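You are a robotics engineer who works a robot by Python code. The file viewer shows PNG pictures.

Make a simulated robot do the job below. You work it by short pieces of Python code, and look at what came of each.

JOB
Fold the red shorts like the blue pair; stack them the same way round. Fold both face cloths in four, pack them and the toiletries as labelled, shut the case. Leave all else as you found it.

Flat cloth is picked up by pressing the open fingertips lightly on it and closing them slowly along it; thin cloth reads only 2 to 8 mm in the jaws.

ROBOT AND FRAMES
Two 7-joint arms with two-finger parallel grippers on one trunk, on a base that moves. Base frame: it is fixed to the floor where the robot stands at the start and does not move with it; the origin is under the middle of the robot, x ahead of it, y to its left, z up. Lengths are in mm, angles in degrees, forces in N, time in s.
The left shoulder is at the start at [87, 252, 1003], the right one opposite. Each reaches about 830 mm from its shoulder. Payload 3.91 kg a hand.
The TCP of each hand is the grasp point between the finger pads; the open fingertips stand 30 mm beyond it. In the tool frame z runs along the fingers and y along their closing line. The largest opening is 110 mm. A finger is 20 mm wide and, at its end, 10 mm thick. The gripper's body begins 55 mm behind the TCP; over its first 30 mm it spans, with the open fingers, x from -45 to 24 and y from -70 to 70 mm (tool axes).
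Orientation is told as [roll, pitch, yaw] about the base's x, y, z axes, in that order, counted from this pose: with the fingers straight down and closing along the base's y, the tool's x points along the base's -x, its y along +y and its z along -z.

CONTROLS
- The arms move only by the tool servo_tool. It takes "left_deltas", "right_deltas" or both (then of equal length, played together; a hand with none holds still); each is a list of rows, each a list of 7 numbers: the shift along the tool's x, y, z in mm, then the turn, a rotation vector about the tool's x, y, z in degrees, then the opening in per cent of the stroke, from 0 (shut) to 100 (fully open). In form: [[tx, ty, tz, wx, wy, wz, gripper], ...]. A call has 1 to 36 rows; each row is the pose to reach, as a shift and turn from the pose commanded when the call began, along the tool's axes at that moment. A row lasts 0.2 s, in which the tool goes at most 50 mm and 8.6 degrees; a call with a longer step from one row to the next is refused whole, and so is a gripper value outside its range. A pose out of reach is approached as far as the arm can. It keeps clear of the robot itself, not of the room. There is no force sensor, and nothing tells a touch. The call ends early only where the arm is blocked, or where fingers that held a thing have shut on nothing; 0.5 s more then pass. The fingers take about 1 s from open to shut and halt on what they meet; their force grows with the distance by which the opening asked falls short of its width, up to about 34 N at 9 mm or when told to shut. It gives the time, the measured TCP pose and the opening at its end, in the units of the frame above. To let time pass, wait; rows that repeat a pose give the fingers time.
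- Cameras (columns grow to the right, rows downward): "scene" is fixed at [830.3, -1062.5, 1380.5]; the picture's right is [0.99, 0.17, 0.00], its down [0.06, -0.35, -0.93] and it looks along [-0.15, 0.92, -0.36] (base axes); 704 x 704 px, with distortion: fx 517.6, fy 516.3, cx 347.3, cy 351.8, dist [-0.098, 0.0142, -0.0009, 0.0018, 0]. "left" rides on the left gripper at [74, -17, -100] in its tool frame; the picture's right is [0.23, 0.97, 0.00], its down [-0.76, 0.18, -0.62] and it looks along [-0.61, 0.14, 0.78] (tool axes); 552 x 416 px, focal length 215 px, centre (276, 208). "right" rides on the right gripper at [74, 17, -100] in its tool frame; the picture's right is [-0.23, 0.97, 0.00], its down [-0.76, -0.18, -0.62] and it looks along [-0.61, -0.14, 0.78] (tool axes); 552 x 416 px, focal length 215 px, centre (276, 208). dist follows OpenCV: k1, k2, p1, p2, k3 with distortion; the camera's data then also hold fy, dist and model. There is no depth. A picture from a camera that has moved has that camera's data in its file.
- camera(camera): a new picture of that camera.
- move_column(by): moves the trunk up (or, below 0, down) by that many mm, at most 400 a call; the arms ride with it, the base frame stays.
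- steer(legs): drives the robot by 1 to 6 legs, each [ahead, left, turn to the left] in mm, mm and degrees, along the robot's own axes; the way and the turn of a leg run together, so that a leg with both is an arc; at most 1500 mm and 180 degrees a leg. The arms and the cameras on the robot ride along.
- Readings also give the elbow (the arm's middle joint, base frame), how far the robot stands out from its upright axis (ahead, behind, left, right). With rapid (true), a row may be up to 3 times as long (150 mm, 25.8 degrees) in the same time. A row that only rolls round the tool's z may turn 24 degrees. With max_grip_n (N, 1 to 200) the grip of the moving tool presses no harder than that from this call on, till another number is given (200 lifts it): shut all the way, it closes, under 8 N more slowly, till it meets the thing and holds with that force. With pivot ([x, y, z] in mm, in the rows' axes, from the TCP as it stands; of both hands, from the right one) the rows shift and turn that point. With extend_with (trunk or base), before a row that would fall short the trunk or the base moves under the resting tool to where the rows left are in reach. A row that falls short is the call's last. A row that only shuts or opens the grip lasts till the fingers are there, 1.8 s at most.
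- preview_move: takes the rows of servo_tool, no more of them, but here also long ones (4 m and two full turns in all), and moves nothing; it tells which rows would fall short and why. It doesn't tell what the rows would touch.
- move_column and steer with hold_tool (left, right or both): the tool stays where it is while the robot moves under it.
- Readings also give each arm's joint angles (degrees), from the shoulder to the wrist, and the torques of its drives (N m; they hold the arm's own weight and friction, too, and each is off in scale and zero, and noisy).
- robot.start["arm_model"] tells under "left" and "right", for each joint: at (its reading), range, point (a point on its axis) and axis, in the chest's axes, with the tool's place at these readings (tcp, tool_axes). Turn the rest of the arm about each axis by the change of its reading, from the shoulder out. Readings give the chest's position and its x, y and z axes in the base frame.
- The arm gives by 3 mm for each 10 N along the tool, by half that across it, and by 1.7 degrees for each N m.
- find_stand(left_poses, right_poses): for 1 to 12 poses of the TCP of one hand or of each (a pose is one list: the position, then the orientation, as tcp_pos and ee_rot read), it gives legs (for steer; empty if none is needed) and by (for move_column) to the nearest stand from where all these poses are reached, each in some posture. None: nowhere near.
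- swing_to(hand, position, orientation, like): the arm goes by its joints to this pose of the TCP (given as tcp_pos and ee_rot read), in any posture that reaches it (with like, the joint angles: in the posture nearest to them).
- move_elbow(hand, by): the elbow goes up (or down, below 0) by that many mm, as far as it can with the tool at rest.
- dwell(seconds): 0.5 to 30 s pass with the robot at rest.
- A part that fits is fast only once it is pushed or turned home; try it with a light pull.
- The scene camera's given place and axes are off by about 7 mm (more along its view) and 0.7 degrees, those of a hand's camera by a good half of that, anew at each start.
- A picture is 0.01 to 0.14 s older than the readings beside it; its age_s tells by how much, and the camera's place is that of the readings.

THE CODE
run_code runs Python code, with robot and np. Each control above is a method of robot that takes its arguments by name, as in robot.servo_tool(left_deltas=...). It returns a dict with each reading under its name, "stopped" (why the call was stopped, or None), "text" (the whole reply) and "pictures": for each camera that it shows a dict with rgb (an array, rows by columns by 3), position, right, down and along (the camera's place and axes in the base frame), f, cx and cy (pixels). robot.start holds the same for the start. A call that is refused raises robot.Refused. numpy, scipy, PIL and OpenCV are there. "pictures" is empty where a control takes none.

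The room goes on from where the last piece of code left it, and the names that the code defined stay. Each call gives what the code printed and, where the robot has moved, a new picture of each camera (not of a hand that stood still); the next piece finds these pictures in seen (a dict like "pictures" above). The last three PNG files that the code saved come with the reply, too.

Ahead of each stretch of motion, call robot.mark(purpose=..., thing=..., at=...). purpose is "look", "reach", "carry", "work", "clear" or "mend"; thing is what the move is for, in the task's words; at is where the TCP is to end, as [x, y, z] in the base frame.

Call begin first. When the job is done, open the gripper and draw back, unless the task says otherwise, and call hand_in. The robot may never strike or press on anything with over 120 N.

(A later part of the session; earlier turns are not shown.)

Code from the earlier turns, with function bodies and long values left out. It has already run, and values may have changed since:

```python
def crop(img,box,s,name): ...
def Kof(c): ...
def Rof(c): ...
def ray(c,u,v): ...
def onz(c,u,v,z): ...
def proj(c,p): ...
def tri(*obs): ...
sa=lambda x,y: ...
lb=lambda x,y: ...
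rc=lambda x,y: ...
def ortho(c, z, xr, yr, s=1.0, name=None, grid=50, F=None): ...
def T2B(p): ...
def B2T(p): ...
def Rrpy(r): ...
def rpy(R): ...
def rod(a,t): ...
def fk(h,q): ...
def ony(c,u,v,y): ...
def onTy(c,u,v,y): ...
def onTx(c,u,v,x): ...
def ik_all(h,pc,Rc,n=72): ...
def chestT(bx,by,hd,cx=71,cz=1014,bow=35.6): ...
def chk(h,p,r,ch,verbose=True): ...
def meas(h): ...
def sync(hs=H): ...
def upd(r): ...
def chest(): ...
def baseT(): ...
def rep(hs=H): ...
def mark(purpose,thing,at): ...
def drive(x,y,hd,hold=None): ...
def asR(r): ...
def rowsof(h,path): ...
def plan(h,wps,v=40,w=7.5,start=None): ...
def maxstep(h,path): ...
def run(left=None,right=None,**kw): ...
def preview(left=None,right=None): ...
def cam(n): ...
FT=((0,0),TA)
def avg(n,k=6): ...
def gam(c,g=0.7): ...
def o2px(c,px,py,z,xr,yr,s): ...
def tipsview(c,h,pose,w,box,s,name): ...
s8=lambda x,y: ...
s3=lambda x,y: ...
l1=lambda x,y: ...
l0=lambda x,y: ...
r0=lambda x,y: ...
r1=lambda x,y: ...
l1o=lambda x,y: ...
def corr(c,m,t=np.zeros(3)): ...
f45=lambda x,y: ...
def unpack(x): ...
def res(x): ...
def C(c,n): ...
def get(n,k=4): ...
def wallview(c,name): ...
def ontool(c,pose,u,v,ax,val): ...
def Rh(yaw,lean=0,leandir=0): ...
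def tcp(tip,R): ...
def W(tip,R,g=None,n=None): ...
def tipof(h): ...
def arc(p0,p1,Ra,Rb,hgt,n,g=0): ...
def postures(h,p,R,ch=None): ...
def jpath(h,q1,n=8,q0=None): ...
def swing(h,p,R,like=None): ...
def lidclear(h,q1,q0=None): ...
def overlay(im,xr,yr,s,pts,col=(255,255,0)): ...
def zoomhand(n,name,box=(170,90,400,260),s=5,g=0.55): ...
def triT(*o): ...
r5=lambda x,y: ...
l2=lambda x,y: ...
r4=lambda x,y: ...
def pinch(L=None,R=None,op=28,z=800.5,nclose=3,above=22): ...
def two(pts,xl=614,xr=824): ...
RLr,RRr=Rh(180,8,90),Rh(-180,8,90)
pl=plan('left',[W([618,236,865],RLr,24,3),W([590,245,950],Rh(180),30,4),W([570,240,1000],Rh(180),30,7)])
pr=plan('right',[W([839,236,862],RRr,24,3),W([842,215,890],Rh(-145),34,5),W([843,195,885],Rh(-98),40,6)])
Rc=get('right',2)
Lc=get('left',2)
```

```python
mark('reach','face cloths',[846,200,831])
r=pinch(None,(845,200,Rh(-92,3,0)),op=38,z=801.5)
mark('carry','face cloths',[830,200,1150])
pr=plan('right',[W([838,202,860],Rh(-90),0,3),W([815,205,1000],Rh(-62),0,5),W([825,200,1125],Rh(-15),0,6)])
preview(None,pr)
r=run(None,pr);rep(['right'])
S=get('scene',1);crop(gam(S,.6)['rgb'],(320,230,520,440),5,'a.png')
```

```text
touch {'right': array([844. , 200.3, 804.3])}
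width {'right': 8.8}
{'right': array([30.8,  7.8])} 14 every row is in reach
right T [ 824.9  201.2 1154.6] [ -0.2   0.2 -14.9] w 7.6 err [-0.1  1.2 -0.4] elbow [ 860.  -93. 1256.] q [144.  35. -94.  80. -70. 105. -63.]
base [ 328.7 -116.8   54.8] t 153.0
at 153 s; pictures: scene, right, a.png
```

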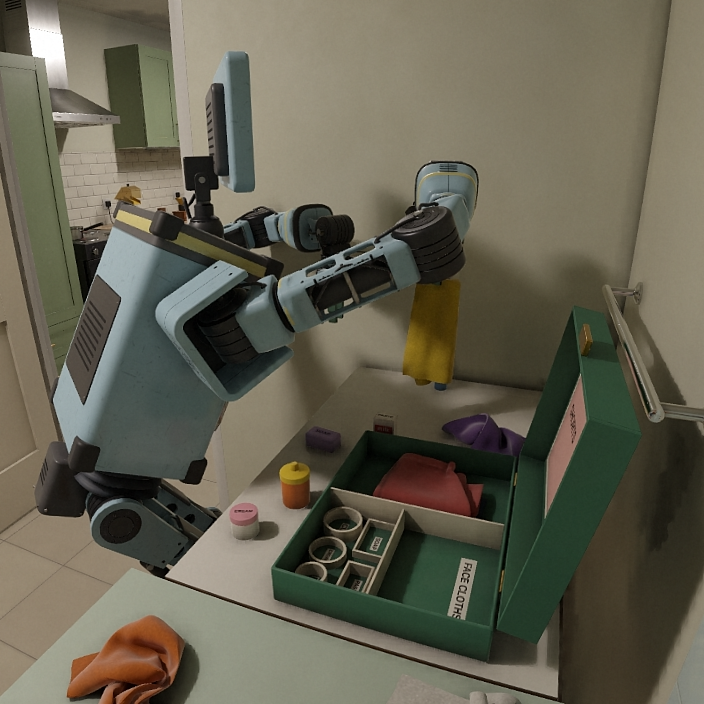

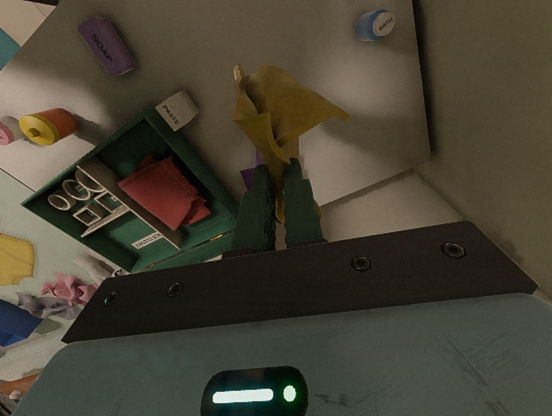

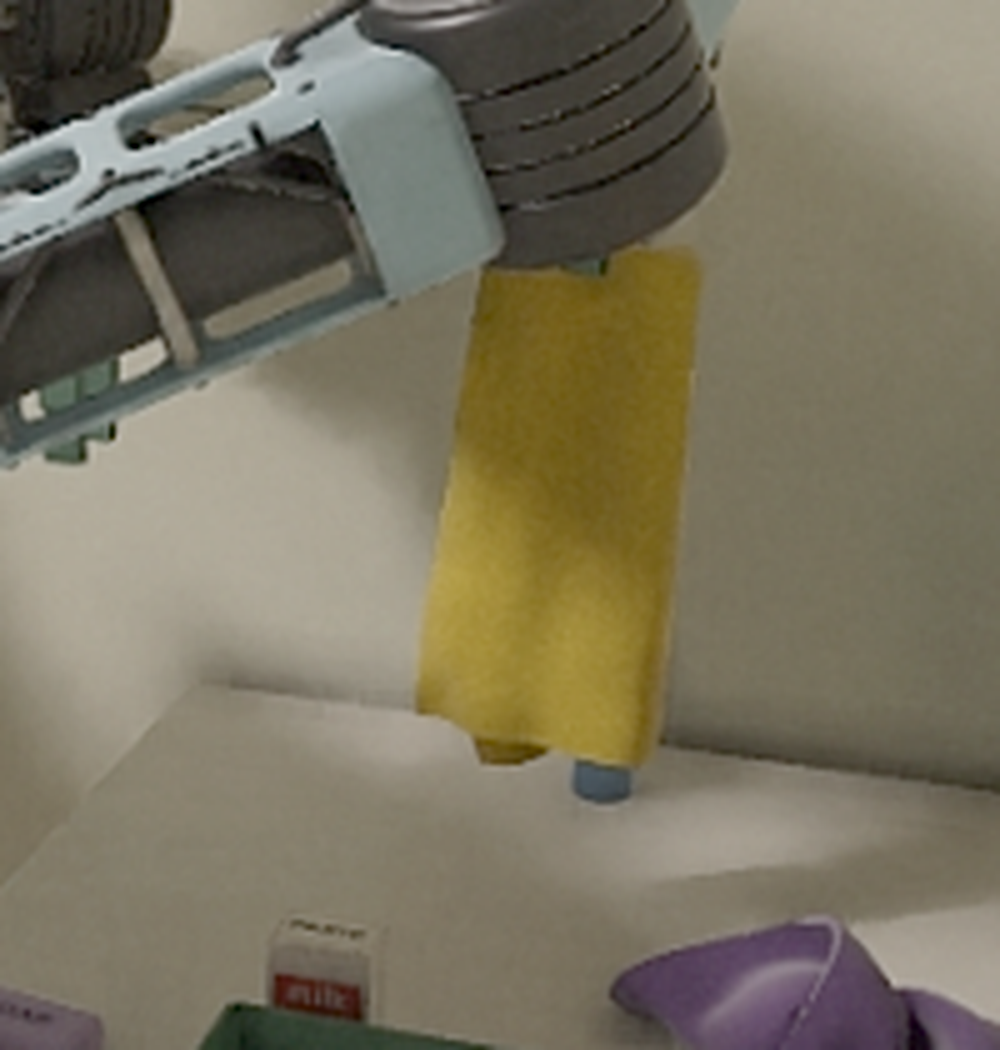

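```python
rep()
Rc=get('right',3);S=get('scene',3);Lc=get('left',2)
crop(gam(Rc,.5)['rgb'],(200,40,380,240),6,'a.png')
crop(gam(S,.6)['rgb'],(380,260,490,410),8,'b.png')
print(onTy(S,404,372,200),onTy(S,449,383,200),onTy(S,418,383,220))
```

```text
left T [ 569.8  239.5 1030.4] [   0.    -0.1 -179.9] w 29.6 err [-0.2 -0.5  0.4] elbow [ 296.  379. 1199.] q [130.  16. -88. 102. -77.  93.  32.]
right T [ 824.9  201.2 1154.6] [ -0.2   0.2 -14.9] w 7.6 err [-0.1  1.2 -0.4] elbow [ 860.  -93. 1256.] q [144.  35. -94.  80. -70. 105. -63.]
base [ 328.7 -116.8   54.8] t 153.0
[756.8 200.  900.5] [863.9 200.  888.2] [787.2 220.  868. ]
at 156 s; pictures: a.png, b.png
```

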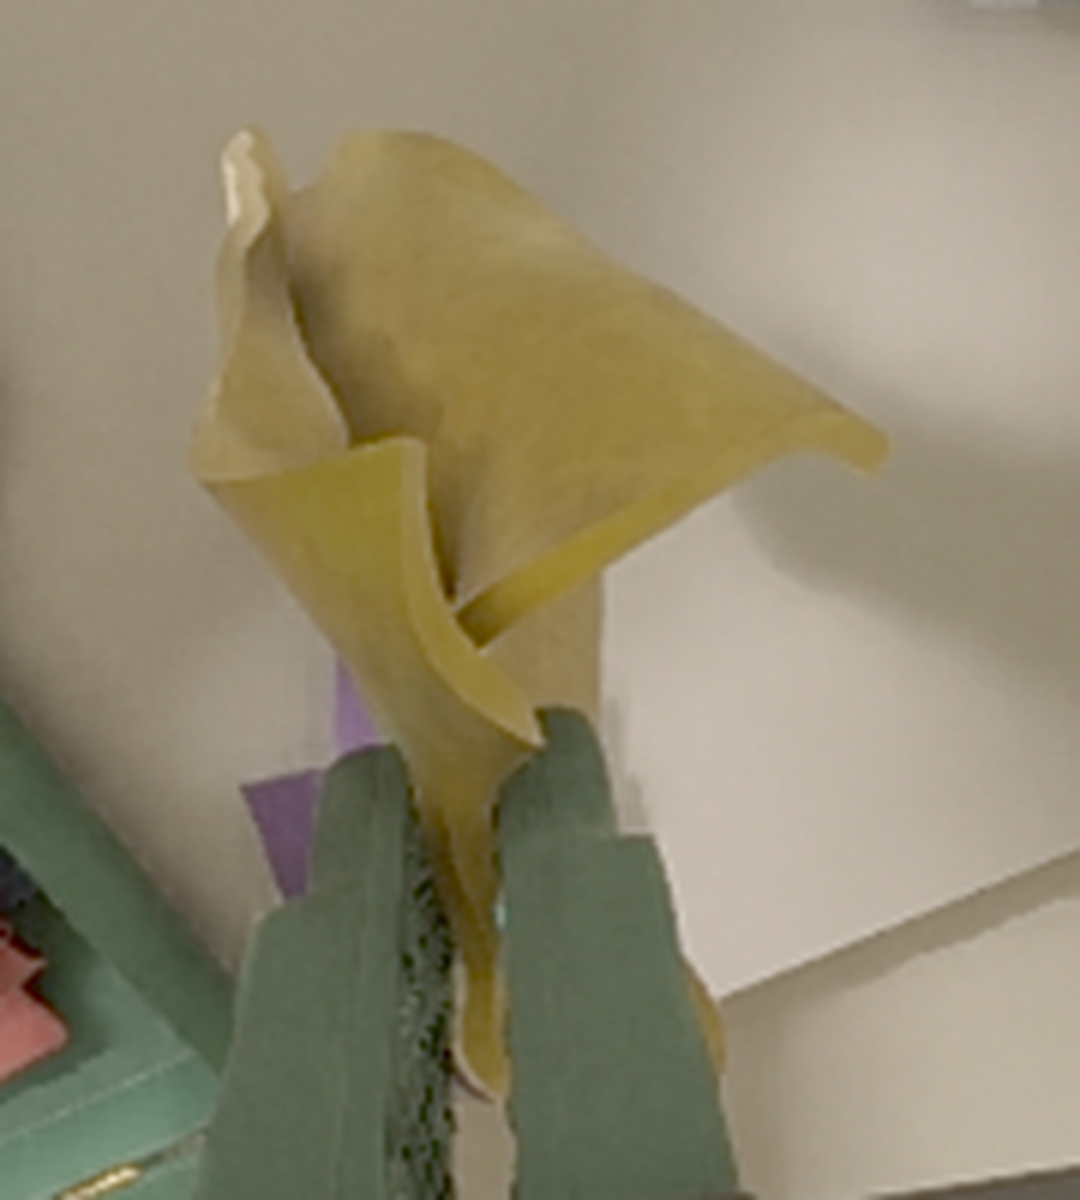

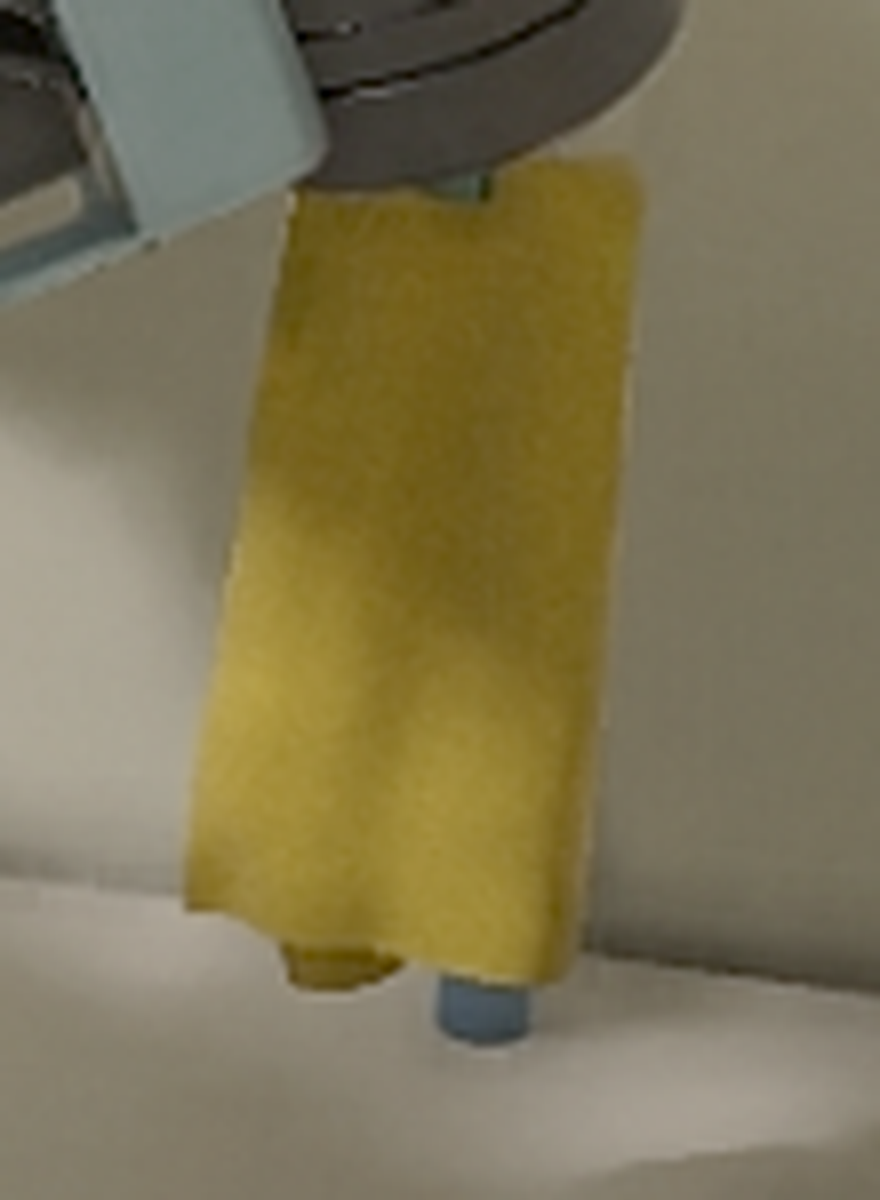

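```python
Rc=get('right',3);S=get('scene',3)
t=tipof('right');print('tip',t)
for nm,(x,y) in dict(corner=(885,452),edge=(470,630),topcorner=(415,445),topbend=(200,470),bulge=(380,135),topbottom=(245,135)).items():
    o,r_=ray(Rc,200+x/6-.5,40+y/6-.5);o=B2T(o);r_=B2T(r_);s=(t-o)@r_;p=o+s*r_
    print(nm,'closest',np.linalg.norm(p-t).round(),(p-t).round(),[(o+r_*(z-o[2])/r_[2]-t).round() for z in(1125,1100,1070,1040,900)])
crop(gam(Rc,.45)['rgb'],(225,85,355,225),9,'a.png')
Lc=get('left',2);crop(gam(Lc,.6)['rgb'],(0,0,552,260),2.4,'b.png')
```

```text
tip [ 824.7  201.1 1124.6]
corner closest 53.0 [-16.  51.   1.] [array([-15.,  51.,   0.]), array([ -6.,  54., -25.]), array([  6.,  59., -55.]), array([ 17.,  63., -85.]), array([  71.,   82., -225.])]
edge closest 19.0 [-16.   8.  -7.] [array([-19.,  10.,   0.]), array([-10.,   5., -25.]), array([  1.,  -1., -55.]), array([ 11.,  -7., -85.]), array([  61.,  -35., -225.])]
topcorner closest 38.0 [-35.  12.  -9.] [array([-37.,  14.,   0.]), array([-31.,   9., -25.]), array([-25.,   5., -55.]), array([-19.,  -0., -85.]), array([  11.,  -23., -225.])]
topbend closest 44.0 [-44.  -7.  -5.] [array([-44.,  -5.,   0.]), array([-41., -13., -25.]), array([-36., -22., -55.]), array([-32., -32., -85.]), array([ -10.,  -76., -225.])]
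bulge closest 63.0 [-58.  22.  -4.] [array([-58.,  23.,   0.]), array([-58.,  21., -25.]), array([-56.,  18., -55.]), array([-55.,  15., -85.]), array([ -50.,    3., -225.])]
topbottom closest 65.0 [-64.  13.  -2.] [array([-64.,  13.,   0.]), array([-64.,   9., -25.]), array([-64.,   4., -55.]), array([-64.,  -1., -85.]), array([ -64.,  -24., -225.])]
at 156 s; pictures: a.png, b.png
```

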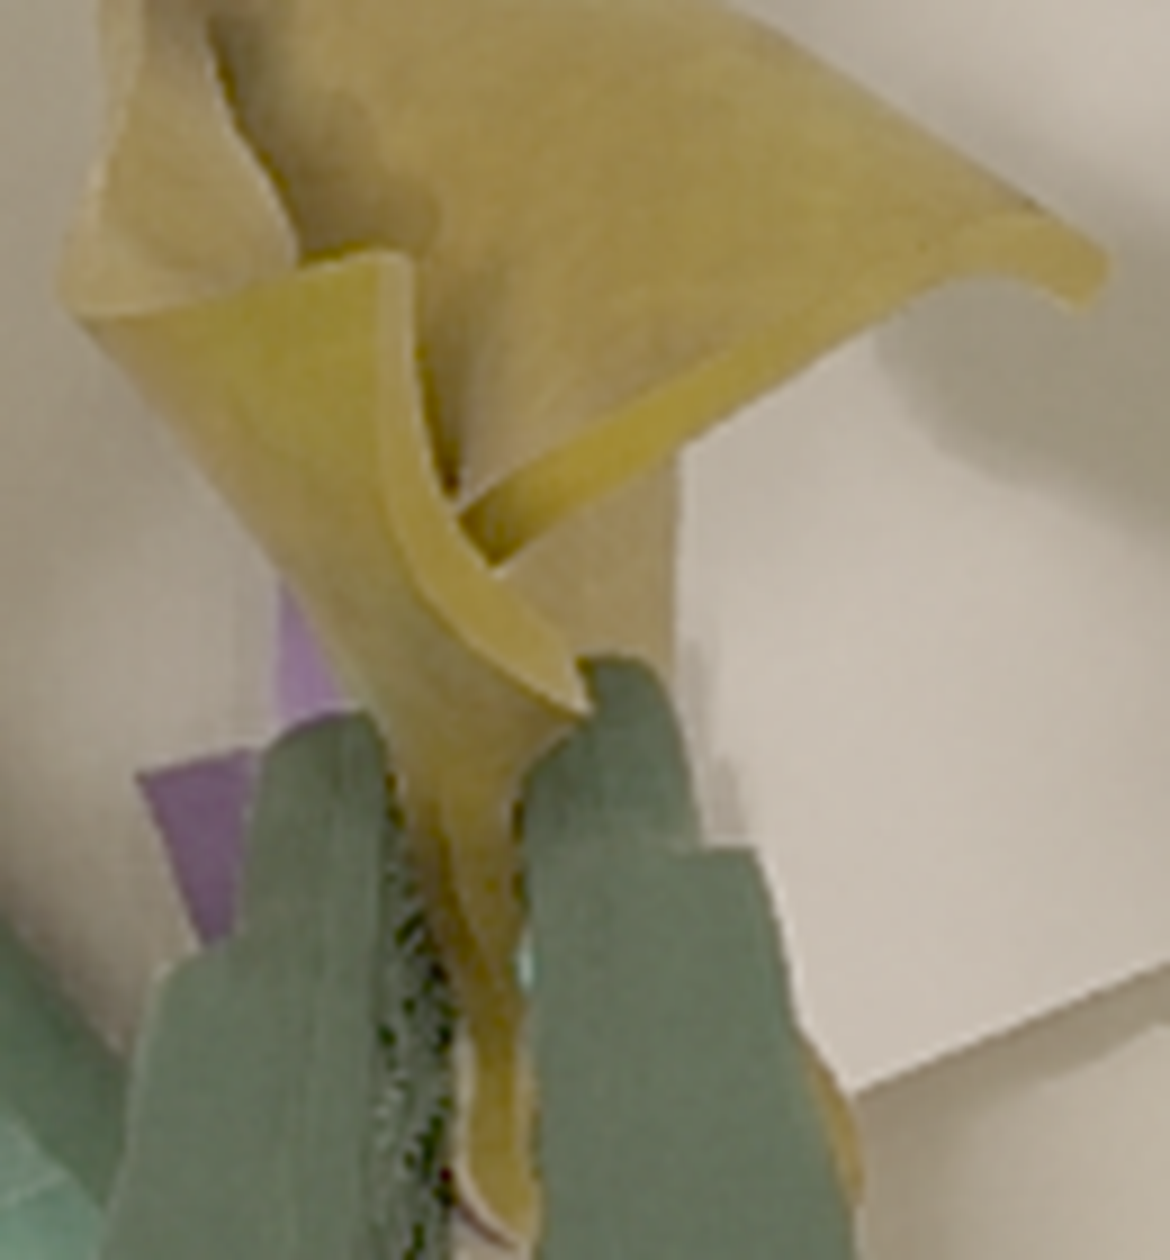

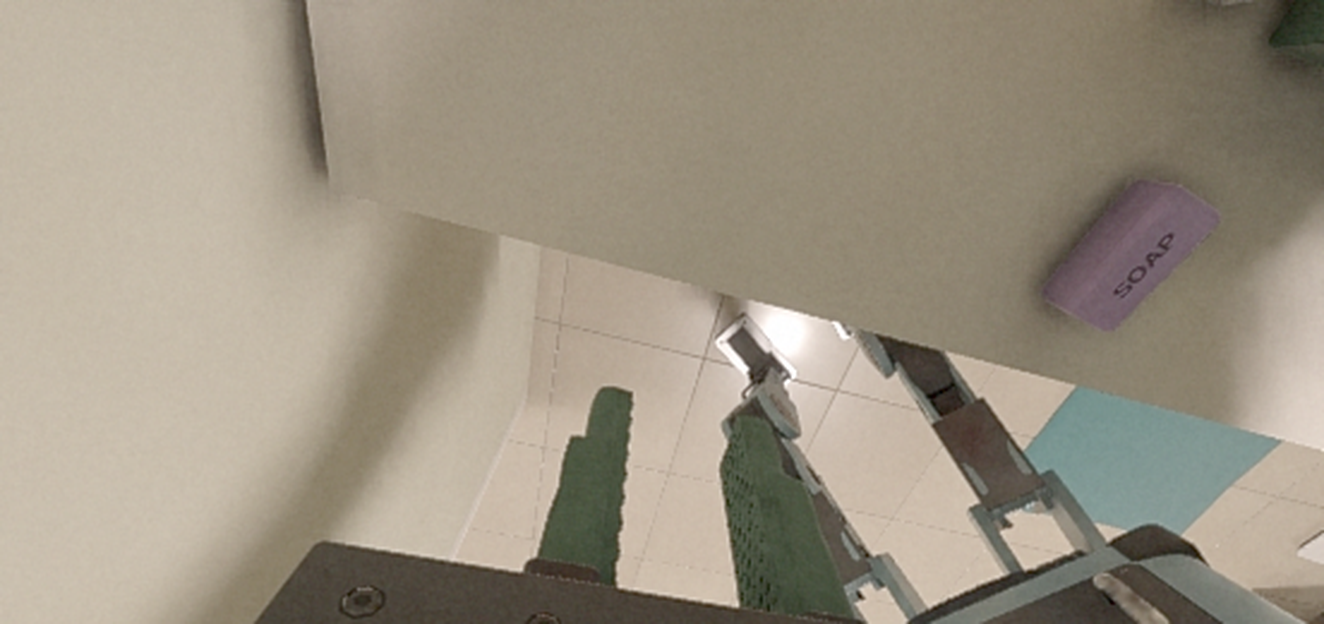

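```python
mark('carry','face cloths',[925,-245,1175])
pr=plan('right',[W([845,205,1146],Rh(20),0,5)])
preview(None,pr)
r=run(None,pr)
r=drive(329,-117,10);rep()
S=get('scene',2);crop(gam(S,.6)['rgb'],(330,250,560,560),4,'a.png')
Rc=get('right',2);crop(gam(Rc,.5)['rgb'],(170,20,400,240),5,'b.png')
```

```text
{'right': array([5.9, 7. ])} 5 every row is in reach
left T [ 751.9  -32.4 1030.2] [  0.   -0.1 135.3] w 29.6 err [0. 0. 0.] elbow [ 656.  260. 1198.] q [130.  16. -88. 102. -77.  93.  32.]
right T [ 923.4 -250.6 1174.7] [ -0.2   0.2 -24.8] w 7.2 err [0. 0. 0.] elbow [ 727. -463. 1257.] q [ 144.   33.  -91.   73.  -72.  109. -102.]
base [ 328.7 -116.7   10.2] t 159.8
at 161 s; pictures: scene, right, left, a.png, b.png
```

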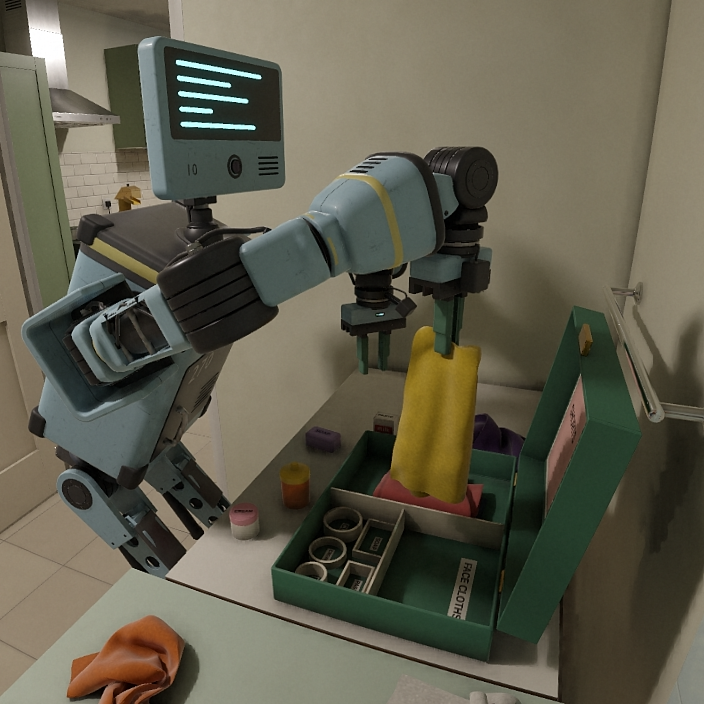

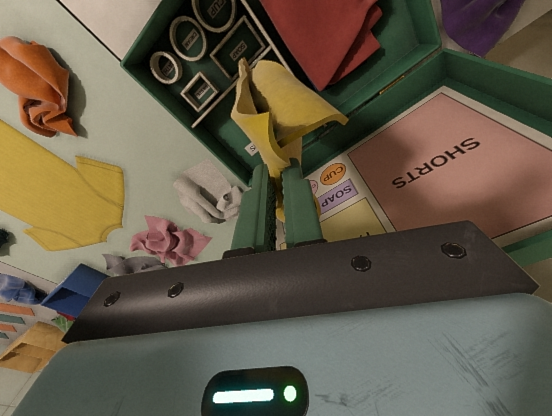

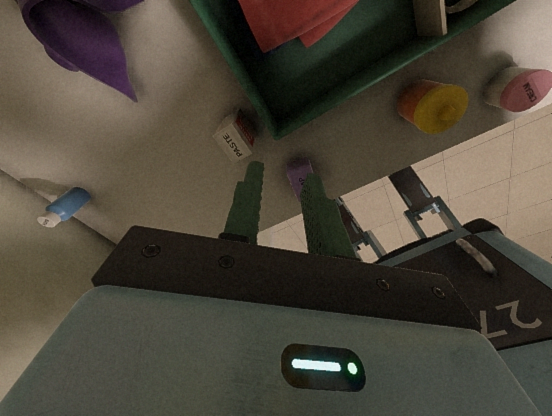

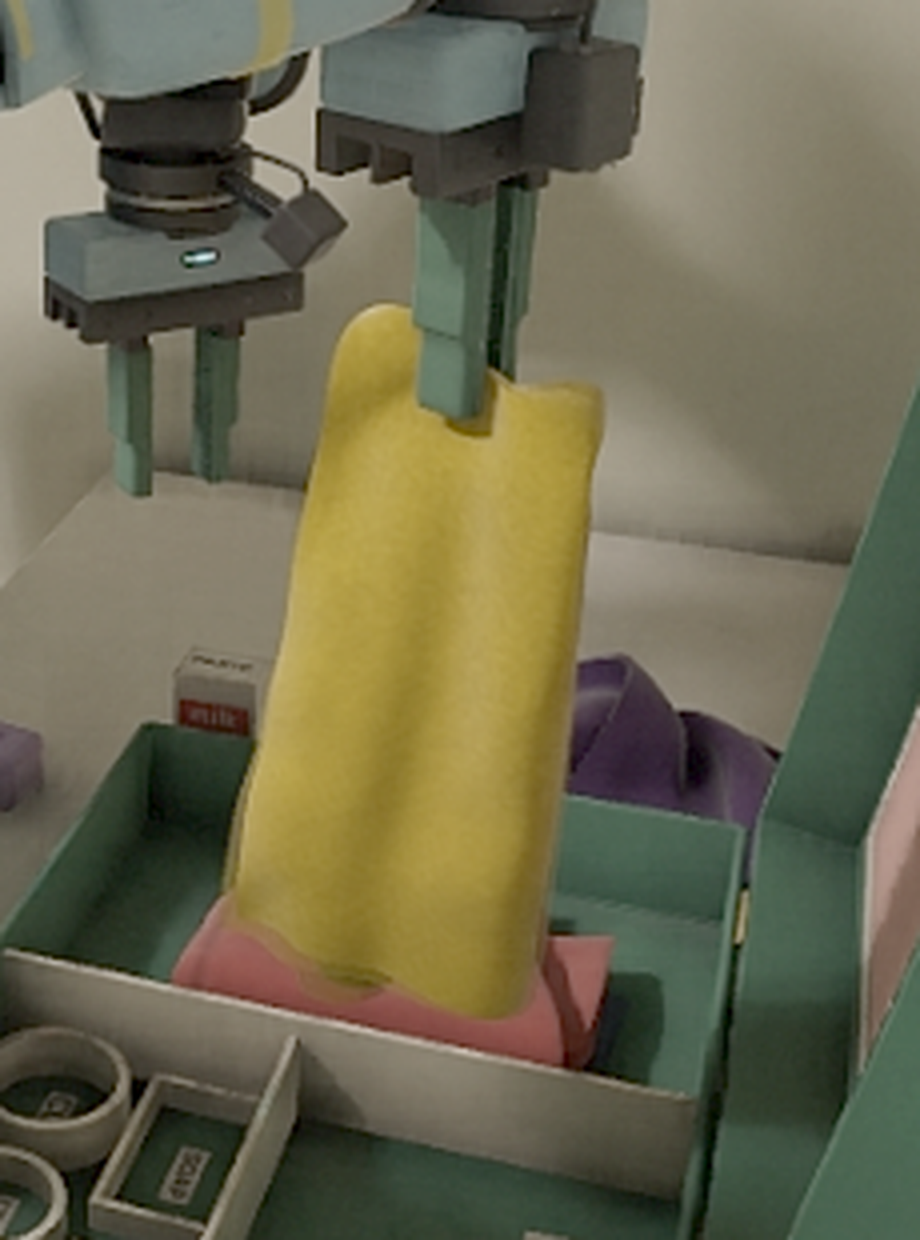

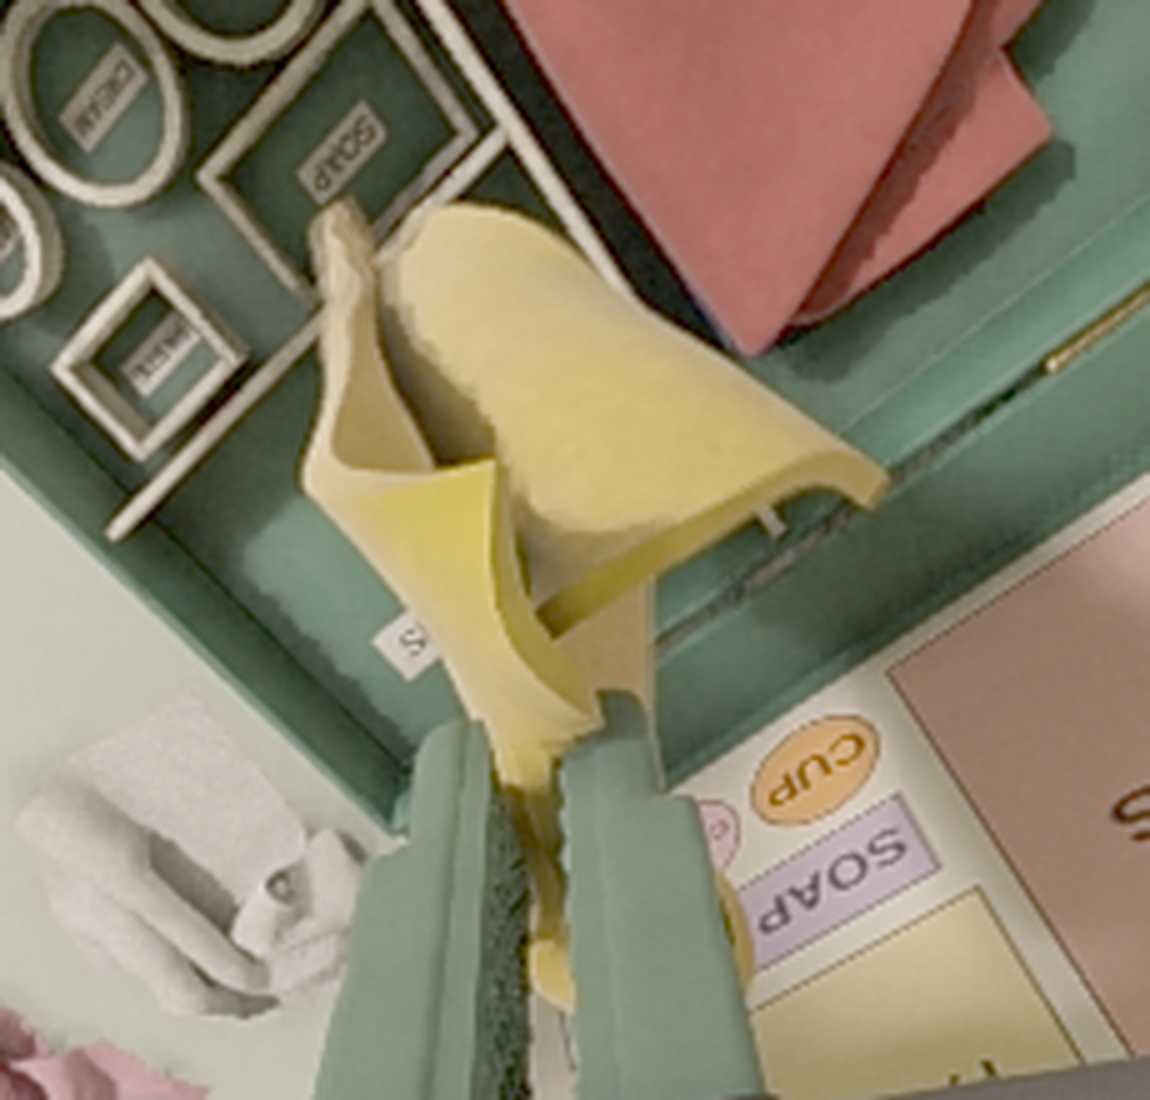

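```python
print(onTy(S,455,503,-265),onTy(S,390,479,-240))
mark('carry','face cloths',[950,-243,950])
pr=plan('right',[W([945,-345,1135],Rh(-8),0,4),W([950,-384,1095],Rh(0),0,3),W([950,-384,1072],Rh(0),0,2),W([950,-368,1046],Rh(0),0,2),W([950,-338,1018],Rh(0),0,2),W([950,-290,970],Rh(0,4,90),0,3),W([950,-243,925],Rh(0,4,90),0,3)])
preview(None,pr)
r=run(None,pr);rep(['right'])
S=get('scene',1);crop(gam(S,.6)['rgb'],(350,440,530,650),5.5,'a.png')
Rc=get('right',1);ortho(gam(Rc,.6),810,(850,1040),(-430,-200),4.5,'b.png',F=FT,grid=20)
```

```text
[ 954.  -265.   910.6] [ 848.6 -240.   911.7]
{'right': array([29.2,  4.2])} 19 every row is in reach
right T [ 949.9 -241.5  955. ] [-4.1  0.  -0.2] w 7.2 err [-0.1 -0.6  0.1] elbow [ 752. -464. 1162.] q [ 126.   34. -100.   81.  -85.   89. -124.]
base [ 328.7 -116.7   10.2] t 166.2
at 167 s; pictures: scene, right, a.png, b.png
```

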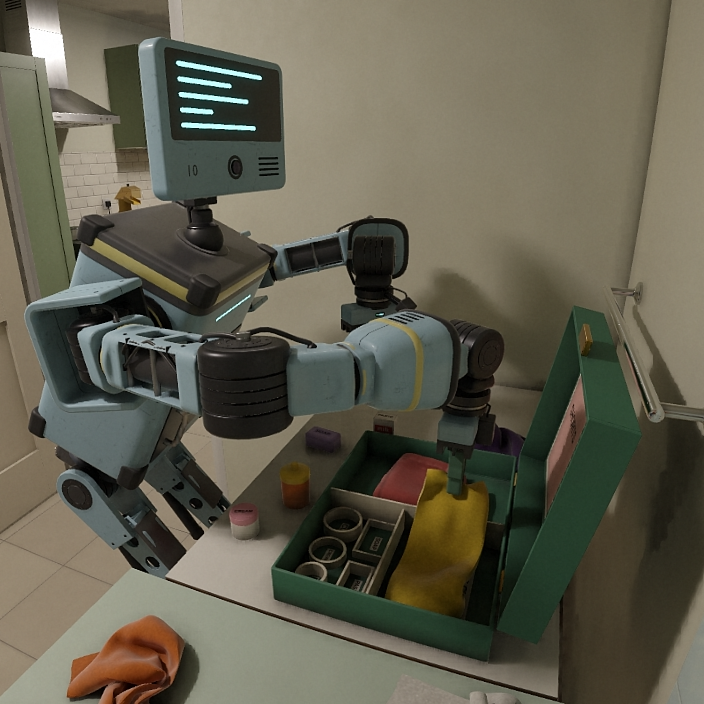

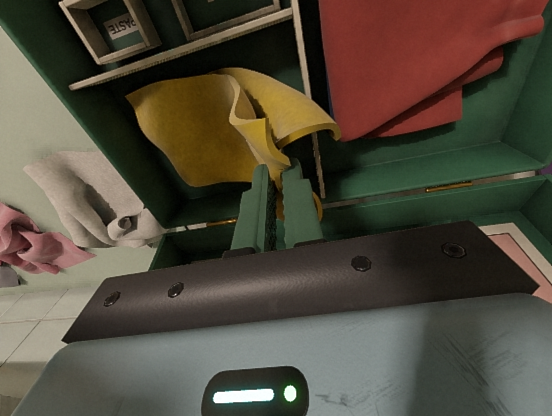

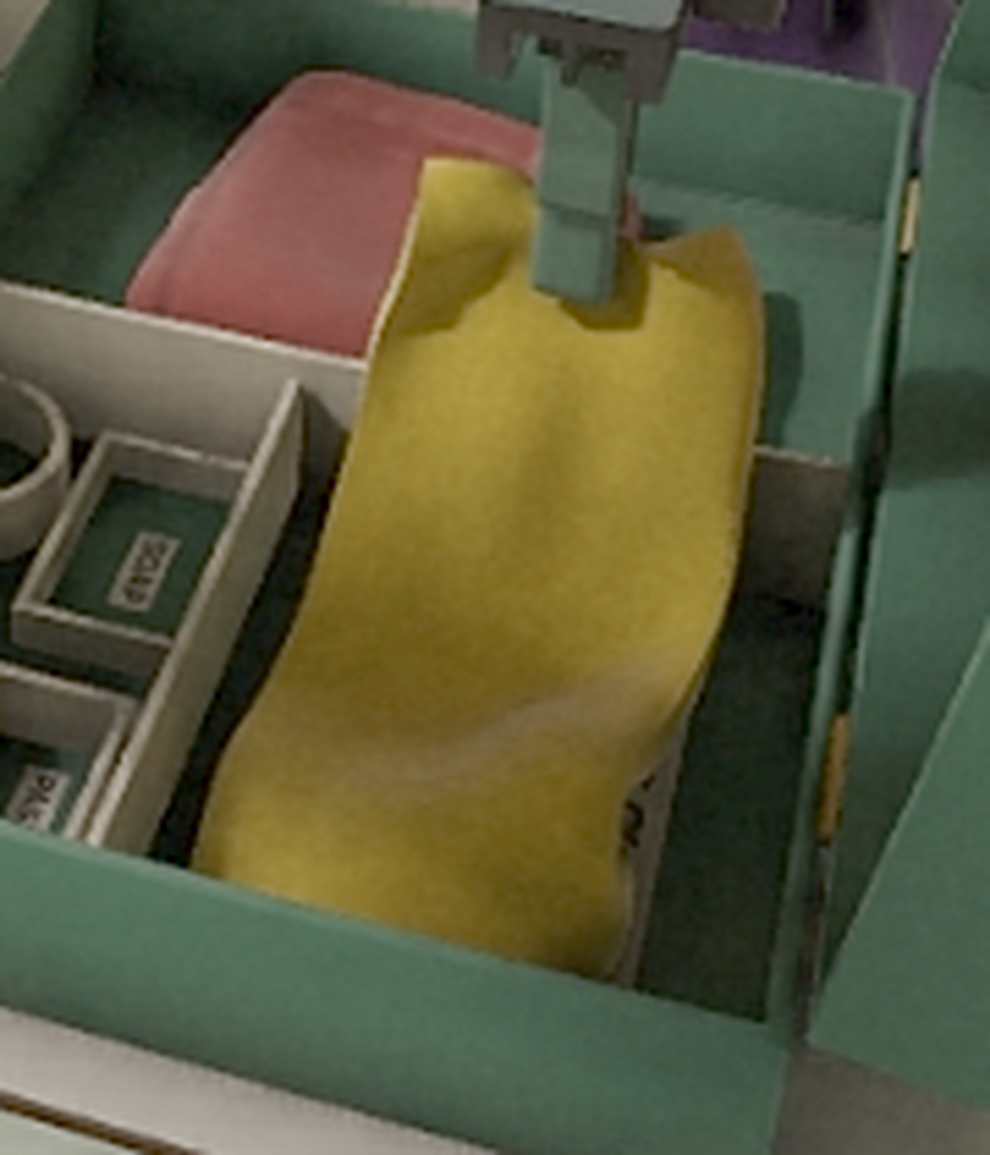

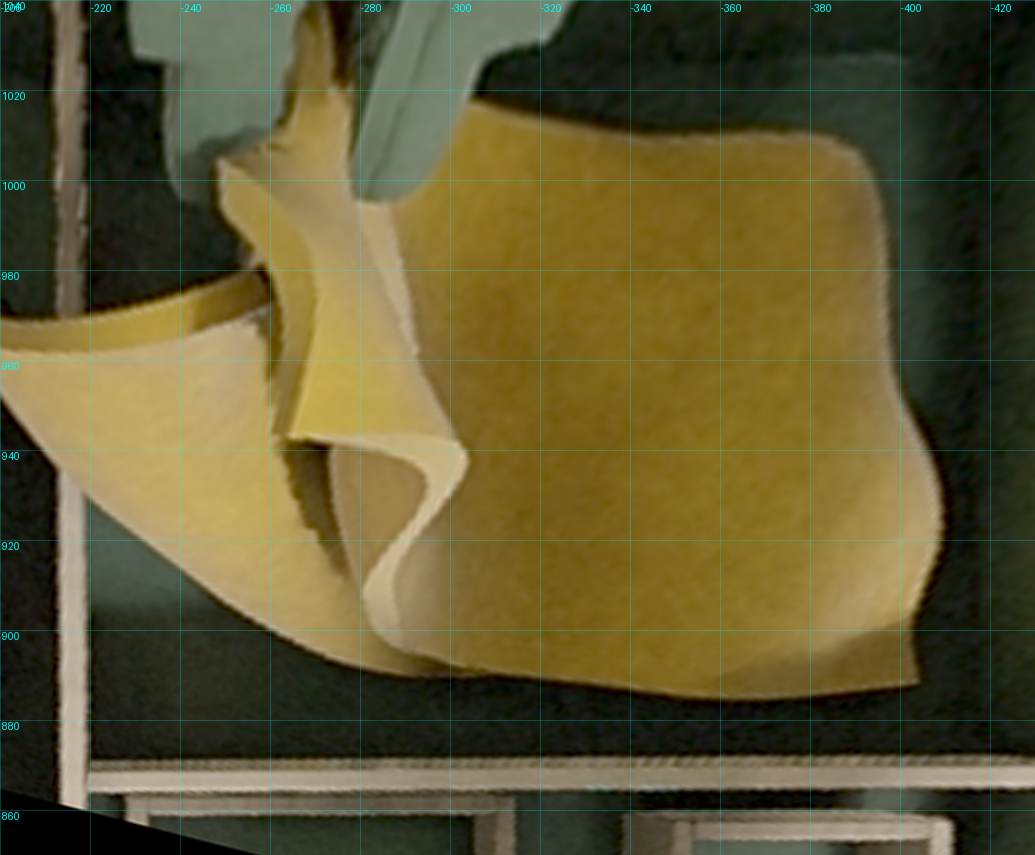

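```python
mark('work','face cloths',[950,-215,955])
pr=plan('right',[W([950,-214,922],Rh(0,4,90),0,3)])
r=run(None,pr);rep(['right'])
S=get('scene',1);crop(gam(S,.6)['rgb'],(350,440,530,650),5.5,'a.png')
Rc=get('right',2);ortho(gam(Rc,.6),815,(850,1040),(-430,-200),4.5,'b.png',F=FT,grid=20)
crop(gam(Rc,.6)['rgb'],(0,40,360,280),3.8,'c.png')
```

```text
right T [ 949.7 -212.1  952. ] [-4.   0.  -0.1] w 7.2 err [-0.3 -0.2  0.1] elbow [ 760. -441. 1160.] q [ 125.   30.  -99.   78.  -85.   89. -122.]
base [ 328.7 -116.7   10.2] t 167.7
at 168 s; pictures: scene, right, a.png, b.png, c.png
```

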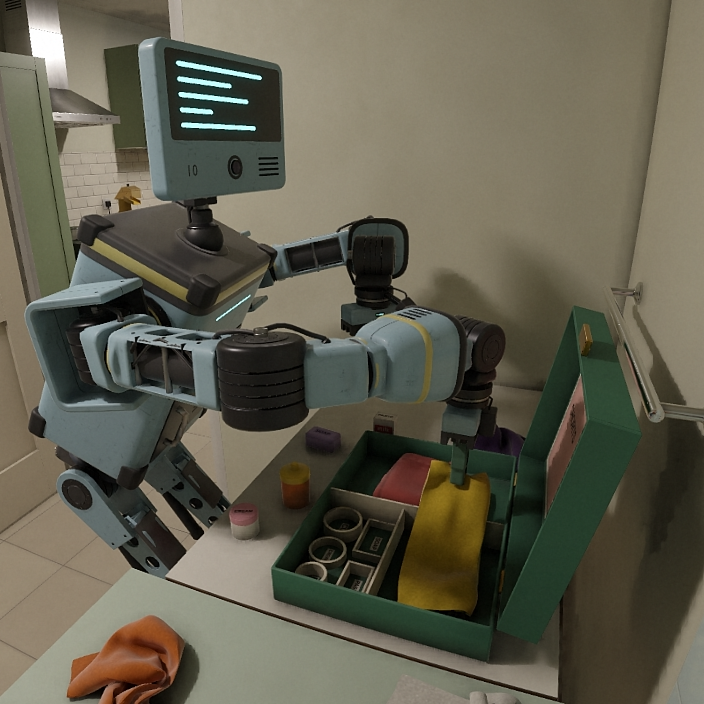

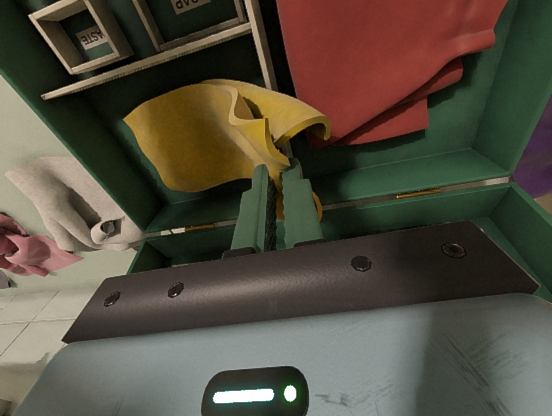

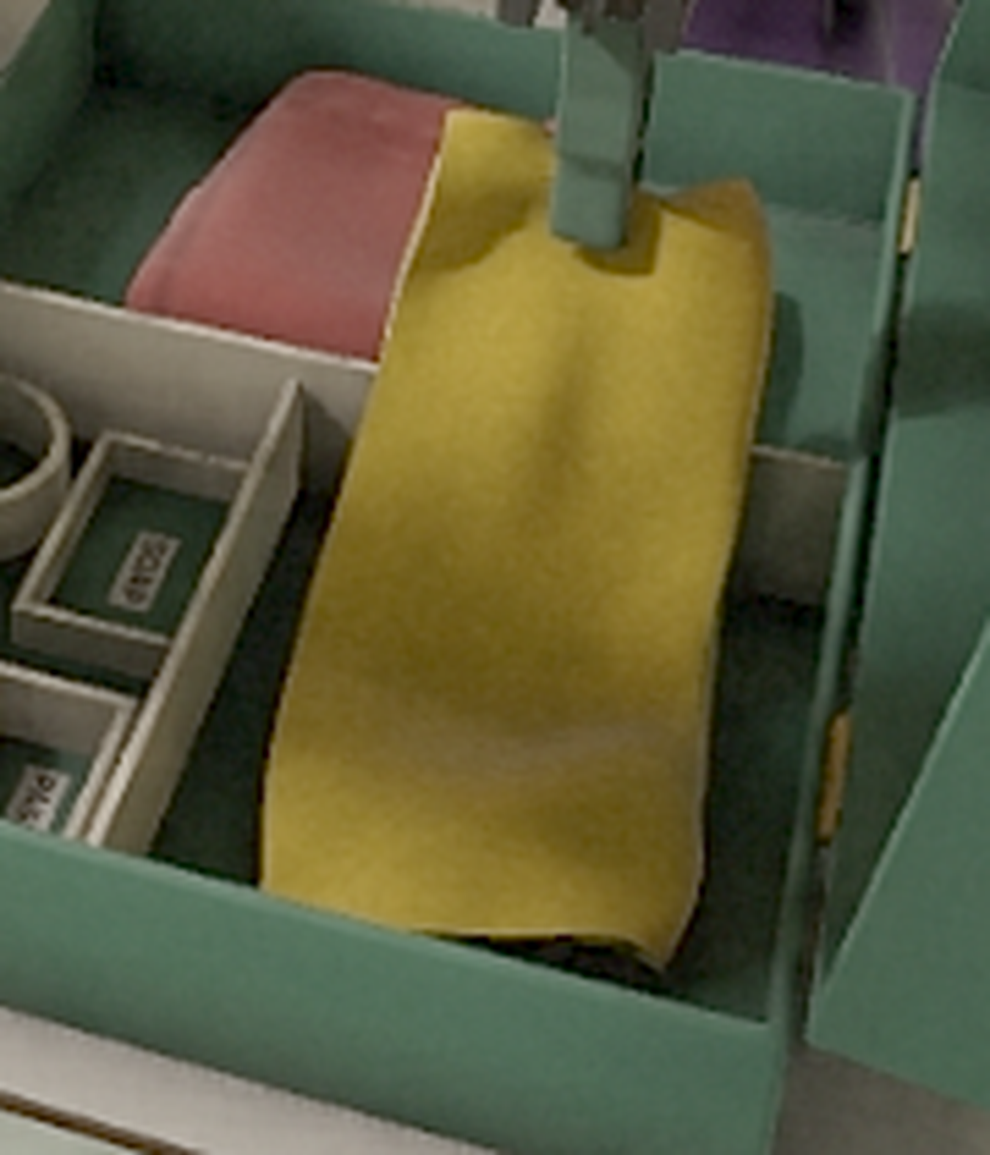

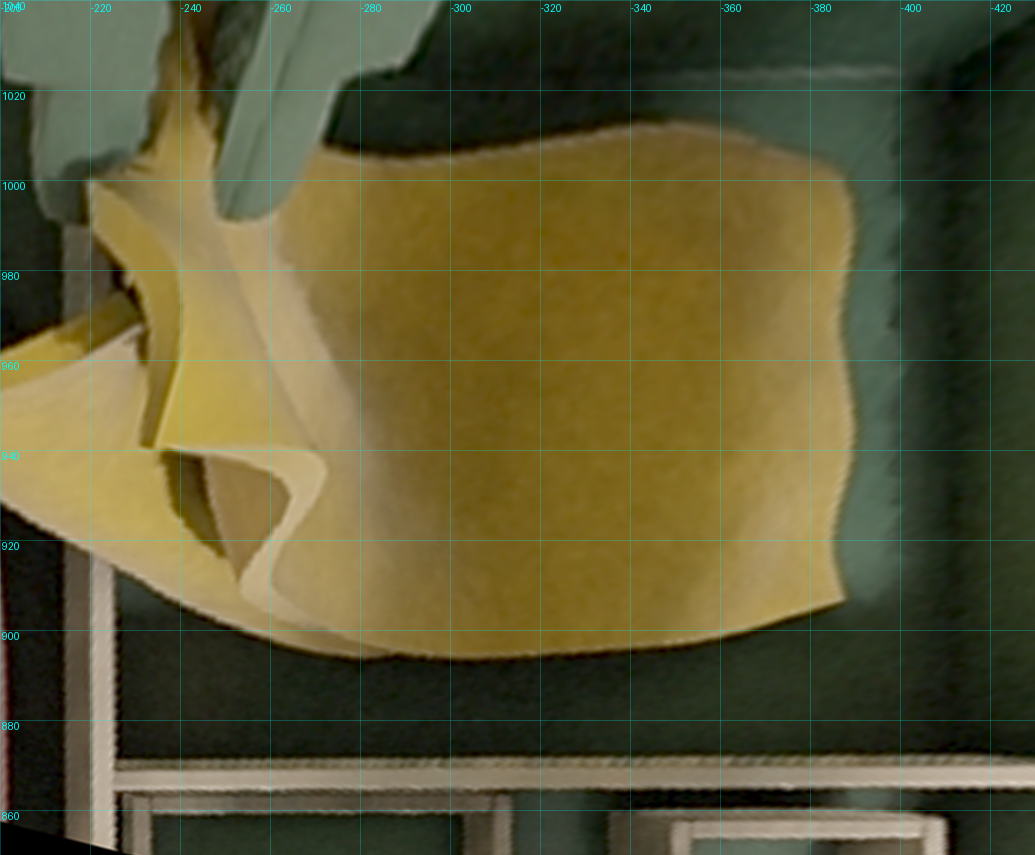

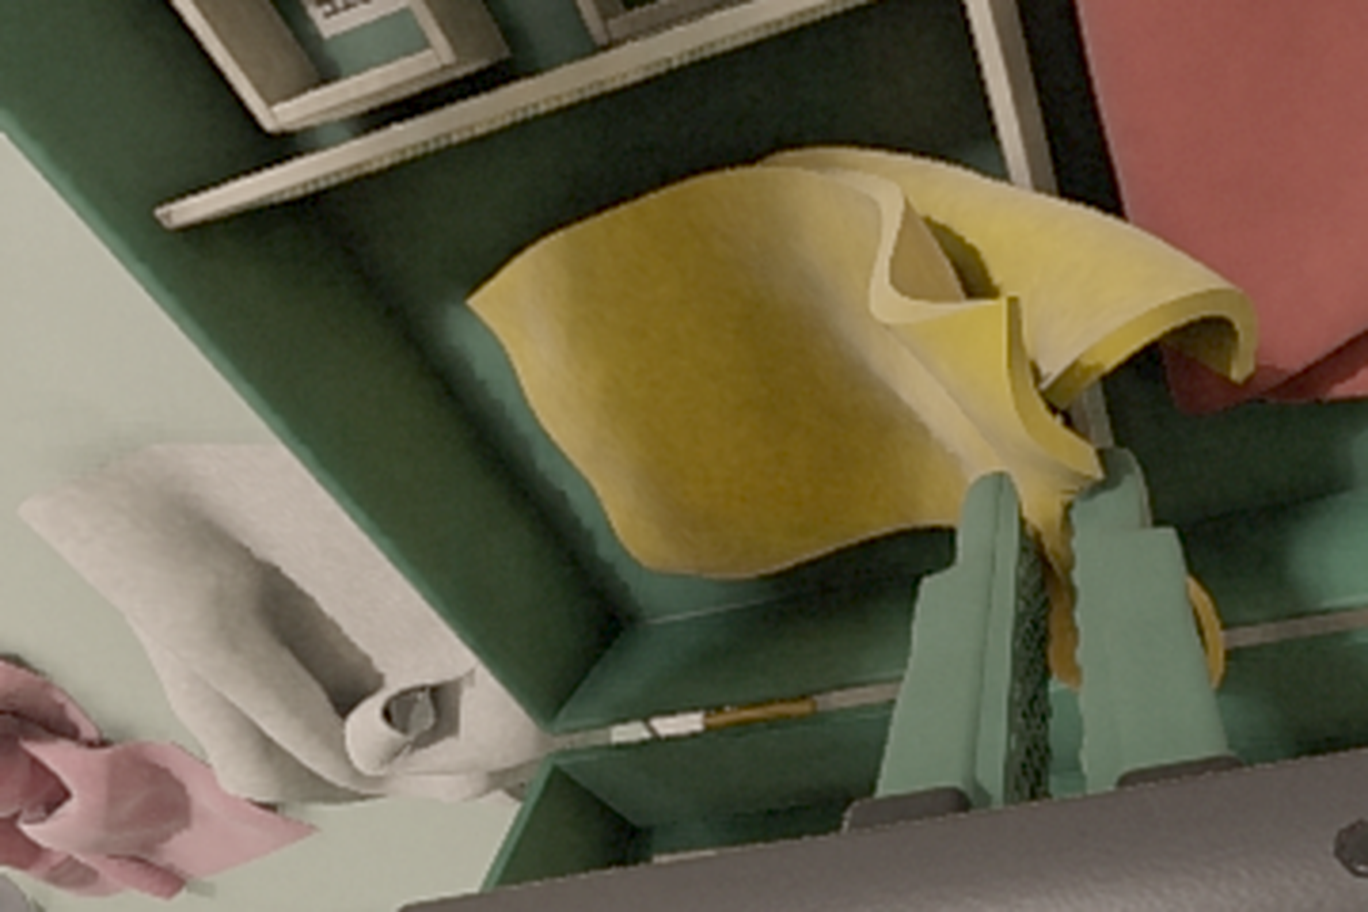

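```python
print(triT((S,398,601),(Rc,123.2,118.5)),triT((S,470.5,615.5),(Rc,165,188.5)))
mark('work','face cloths',[952,-368,858])
pr=plan('right',[W([951,-252,918],Rh(0,6,-90),0,2),W([952,-290,890],Rh(0,17,-90),0,2),W([952,-326,858],Rh(0,28,-90),0,2),W([952,-352,833],Rh(0,35,-90),0,3)])
preview(None,pr)
r=run(None,pr);rep(['right'])
S=get('scene',1);crop(gam(S,.6)['rgb'],(350,440,530,650),5.5,'a.png')
Rc=get('right',1);ortho(gam(Rc,.6),825,(850,1040),(-430,-200),4.5,'b.png',F=FT,grid=20)
```

```text
(array([ 905., -384.,  818.]), [1.1, 1.1]) (array([ 998., -384.,  825.]), [3.7, 3.7])
{'right': array([28.9,  5.5])} 9 every row is in reach
right T [ 952.2 -369.3  857.8] [35.  0.  0.] w 6.8 err [ 0.2 -0.1  0.2] elbow [ 672. -590. 1079.] q [ 103.   60.  -88.   76.  -60.   65. -164.]
base [ 328.6 -116.7   10.2] t 170.0
at 170 s; pictures: scene, right, a.png, b.png
```

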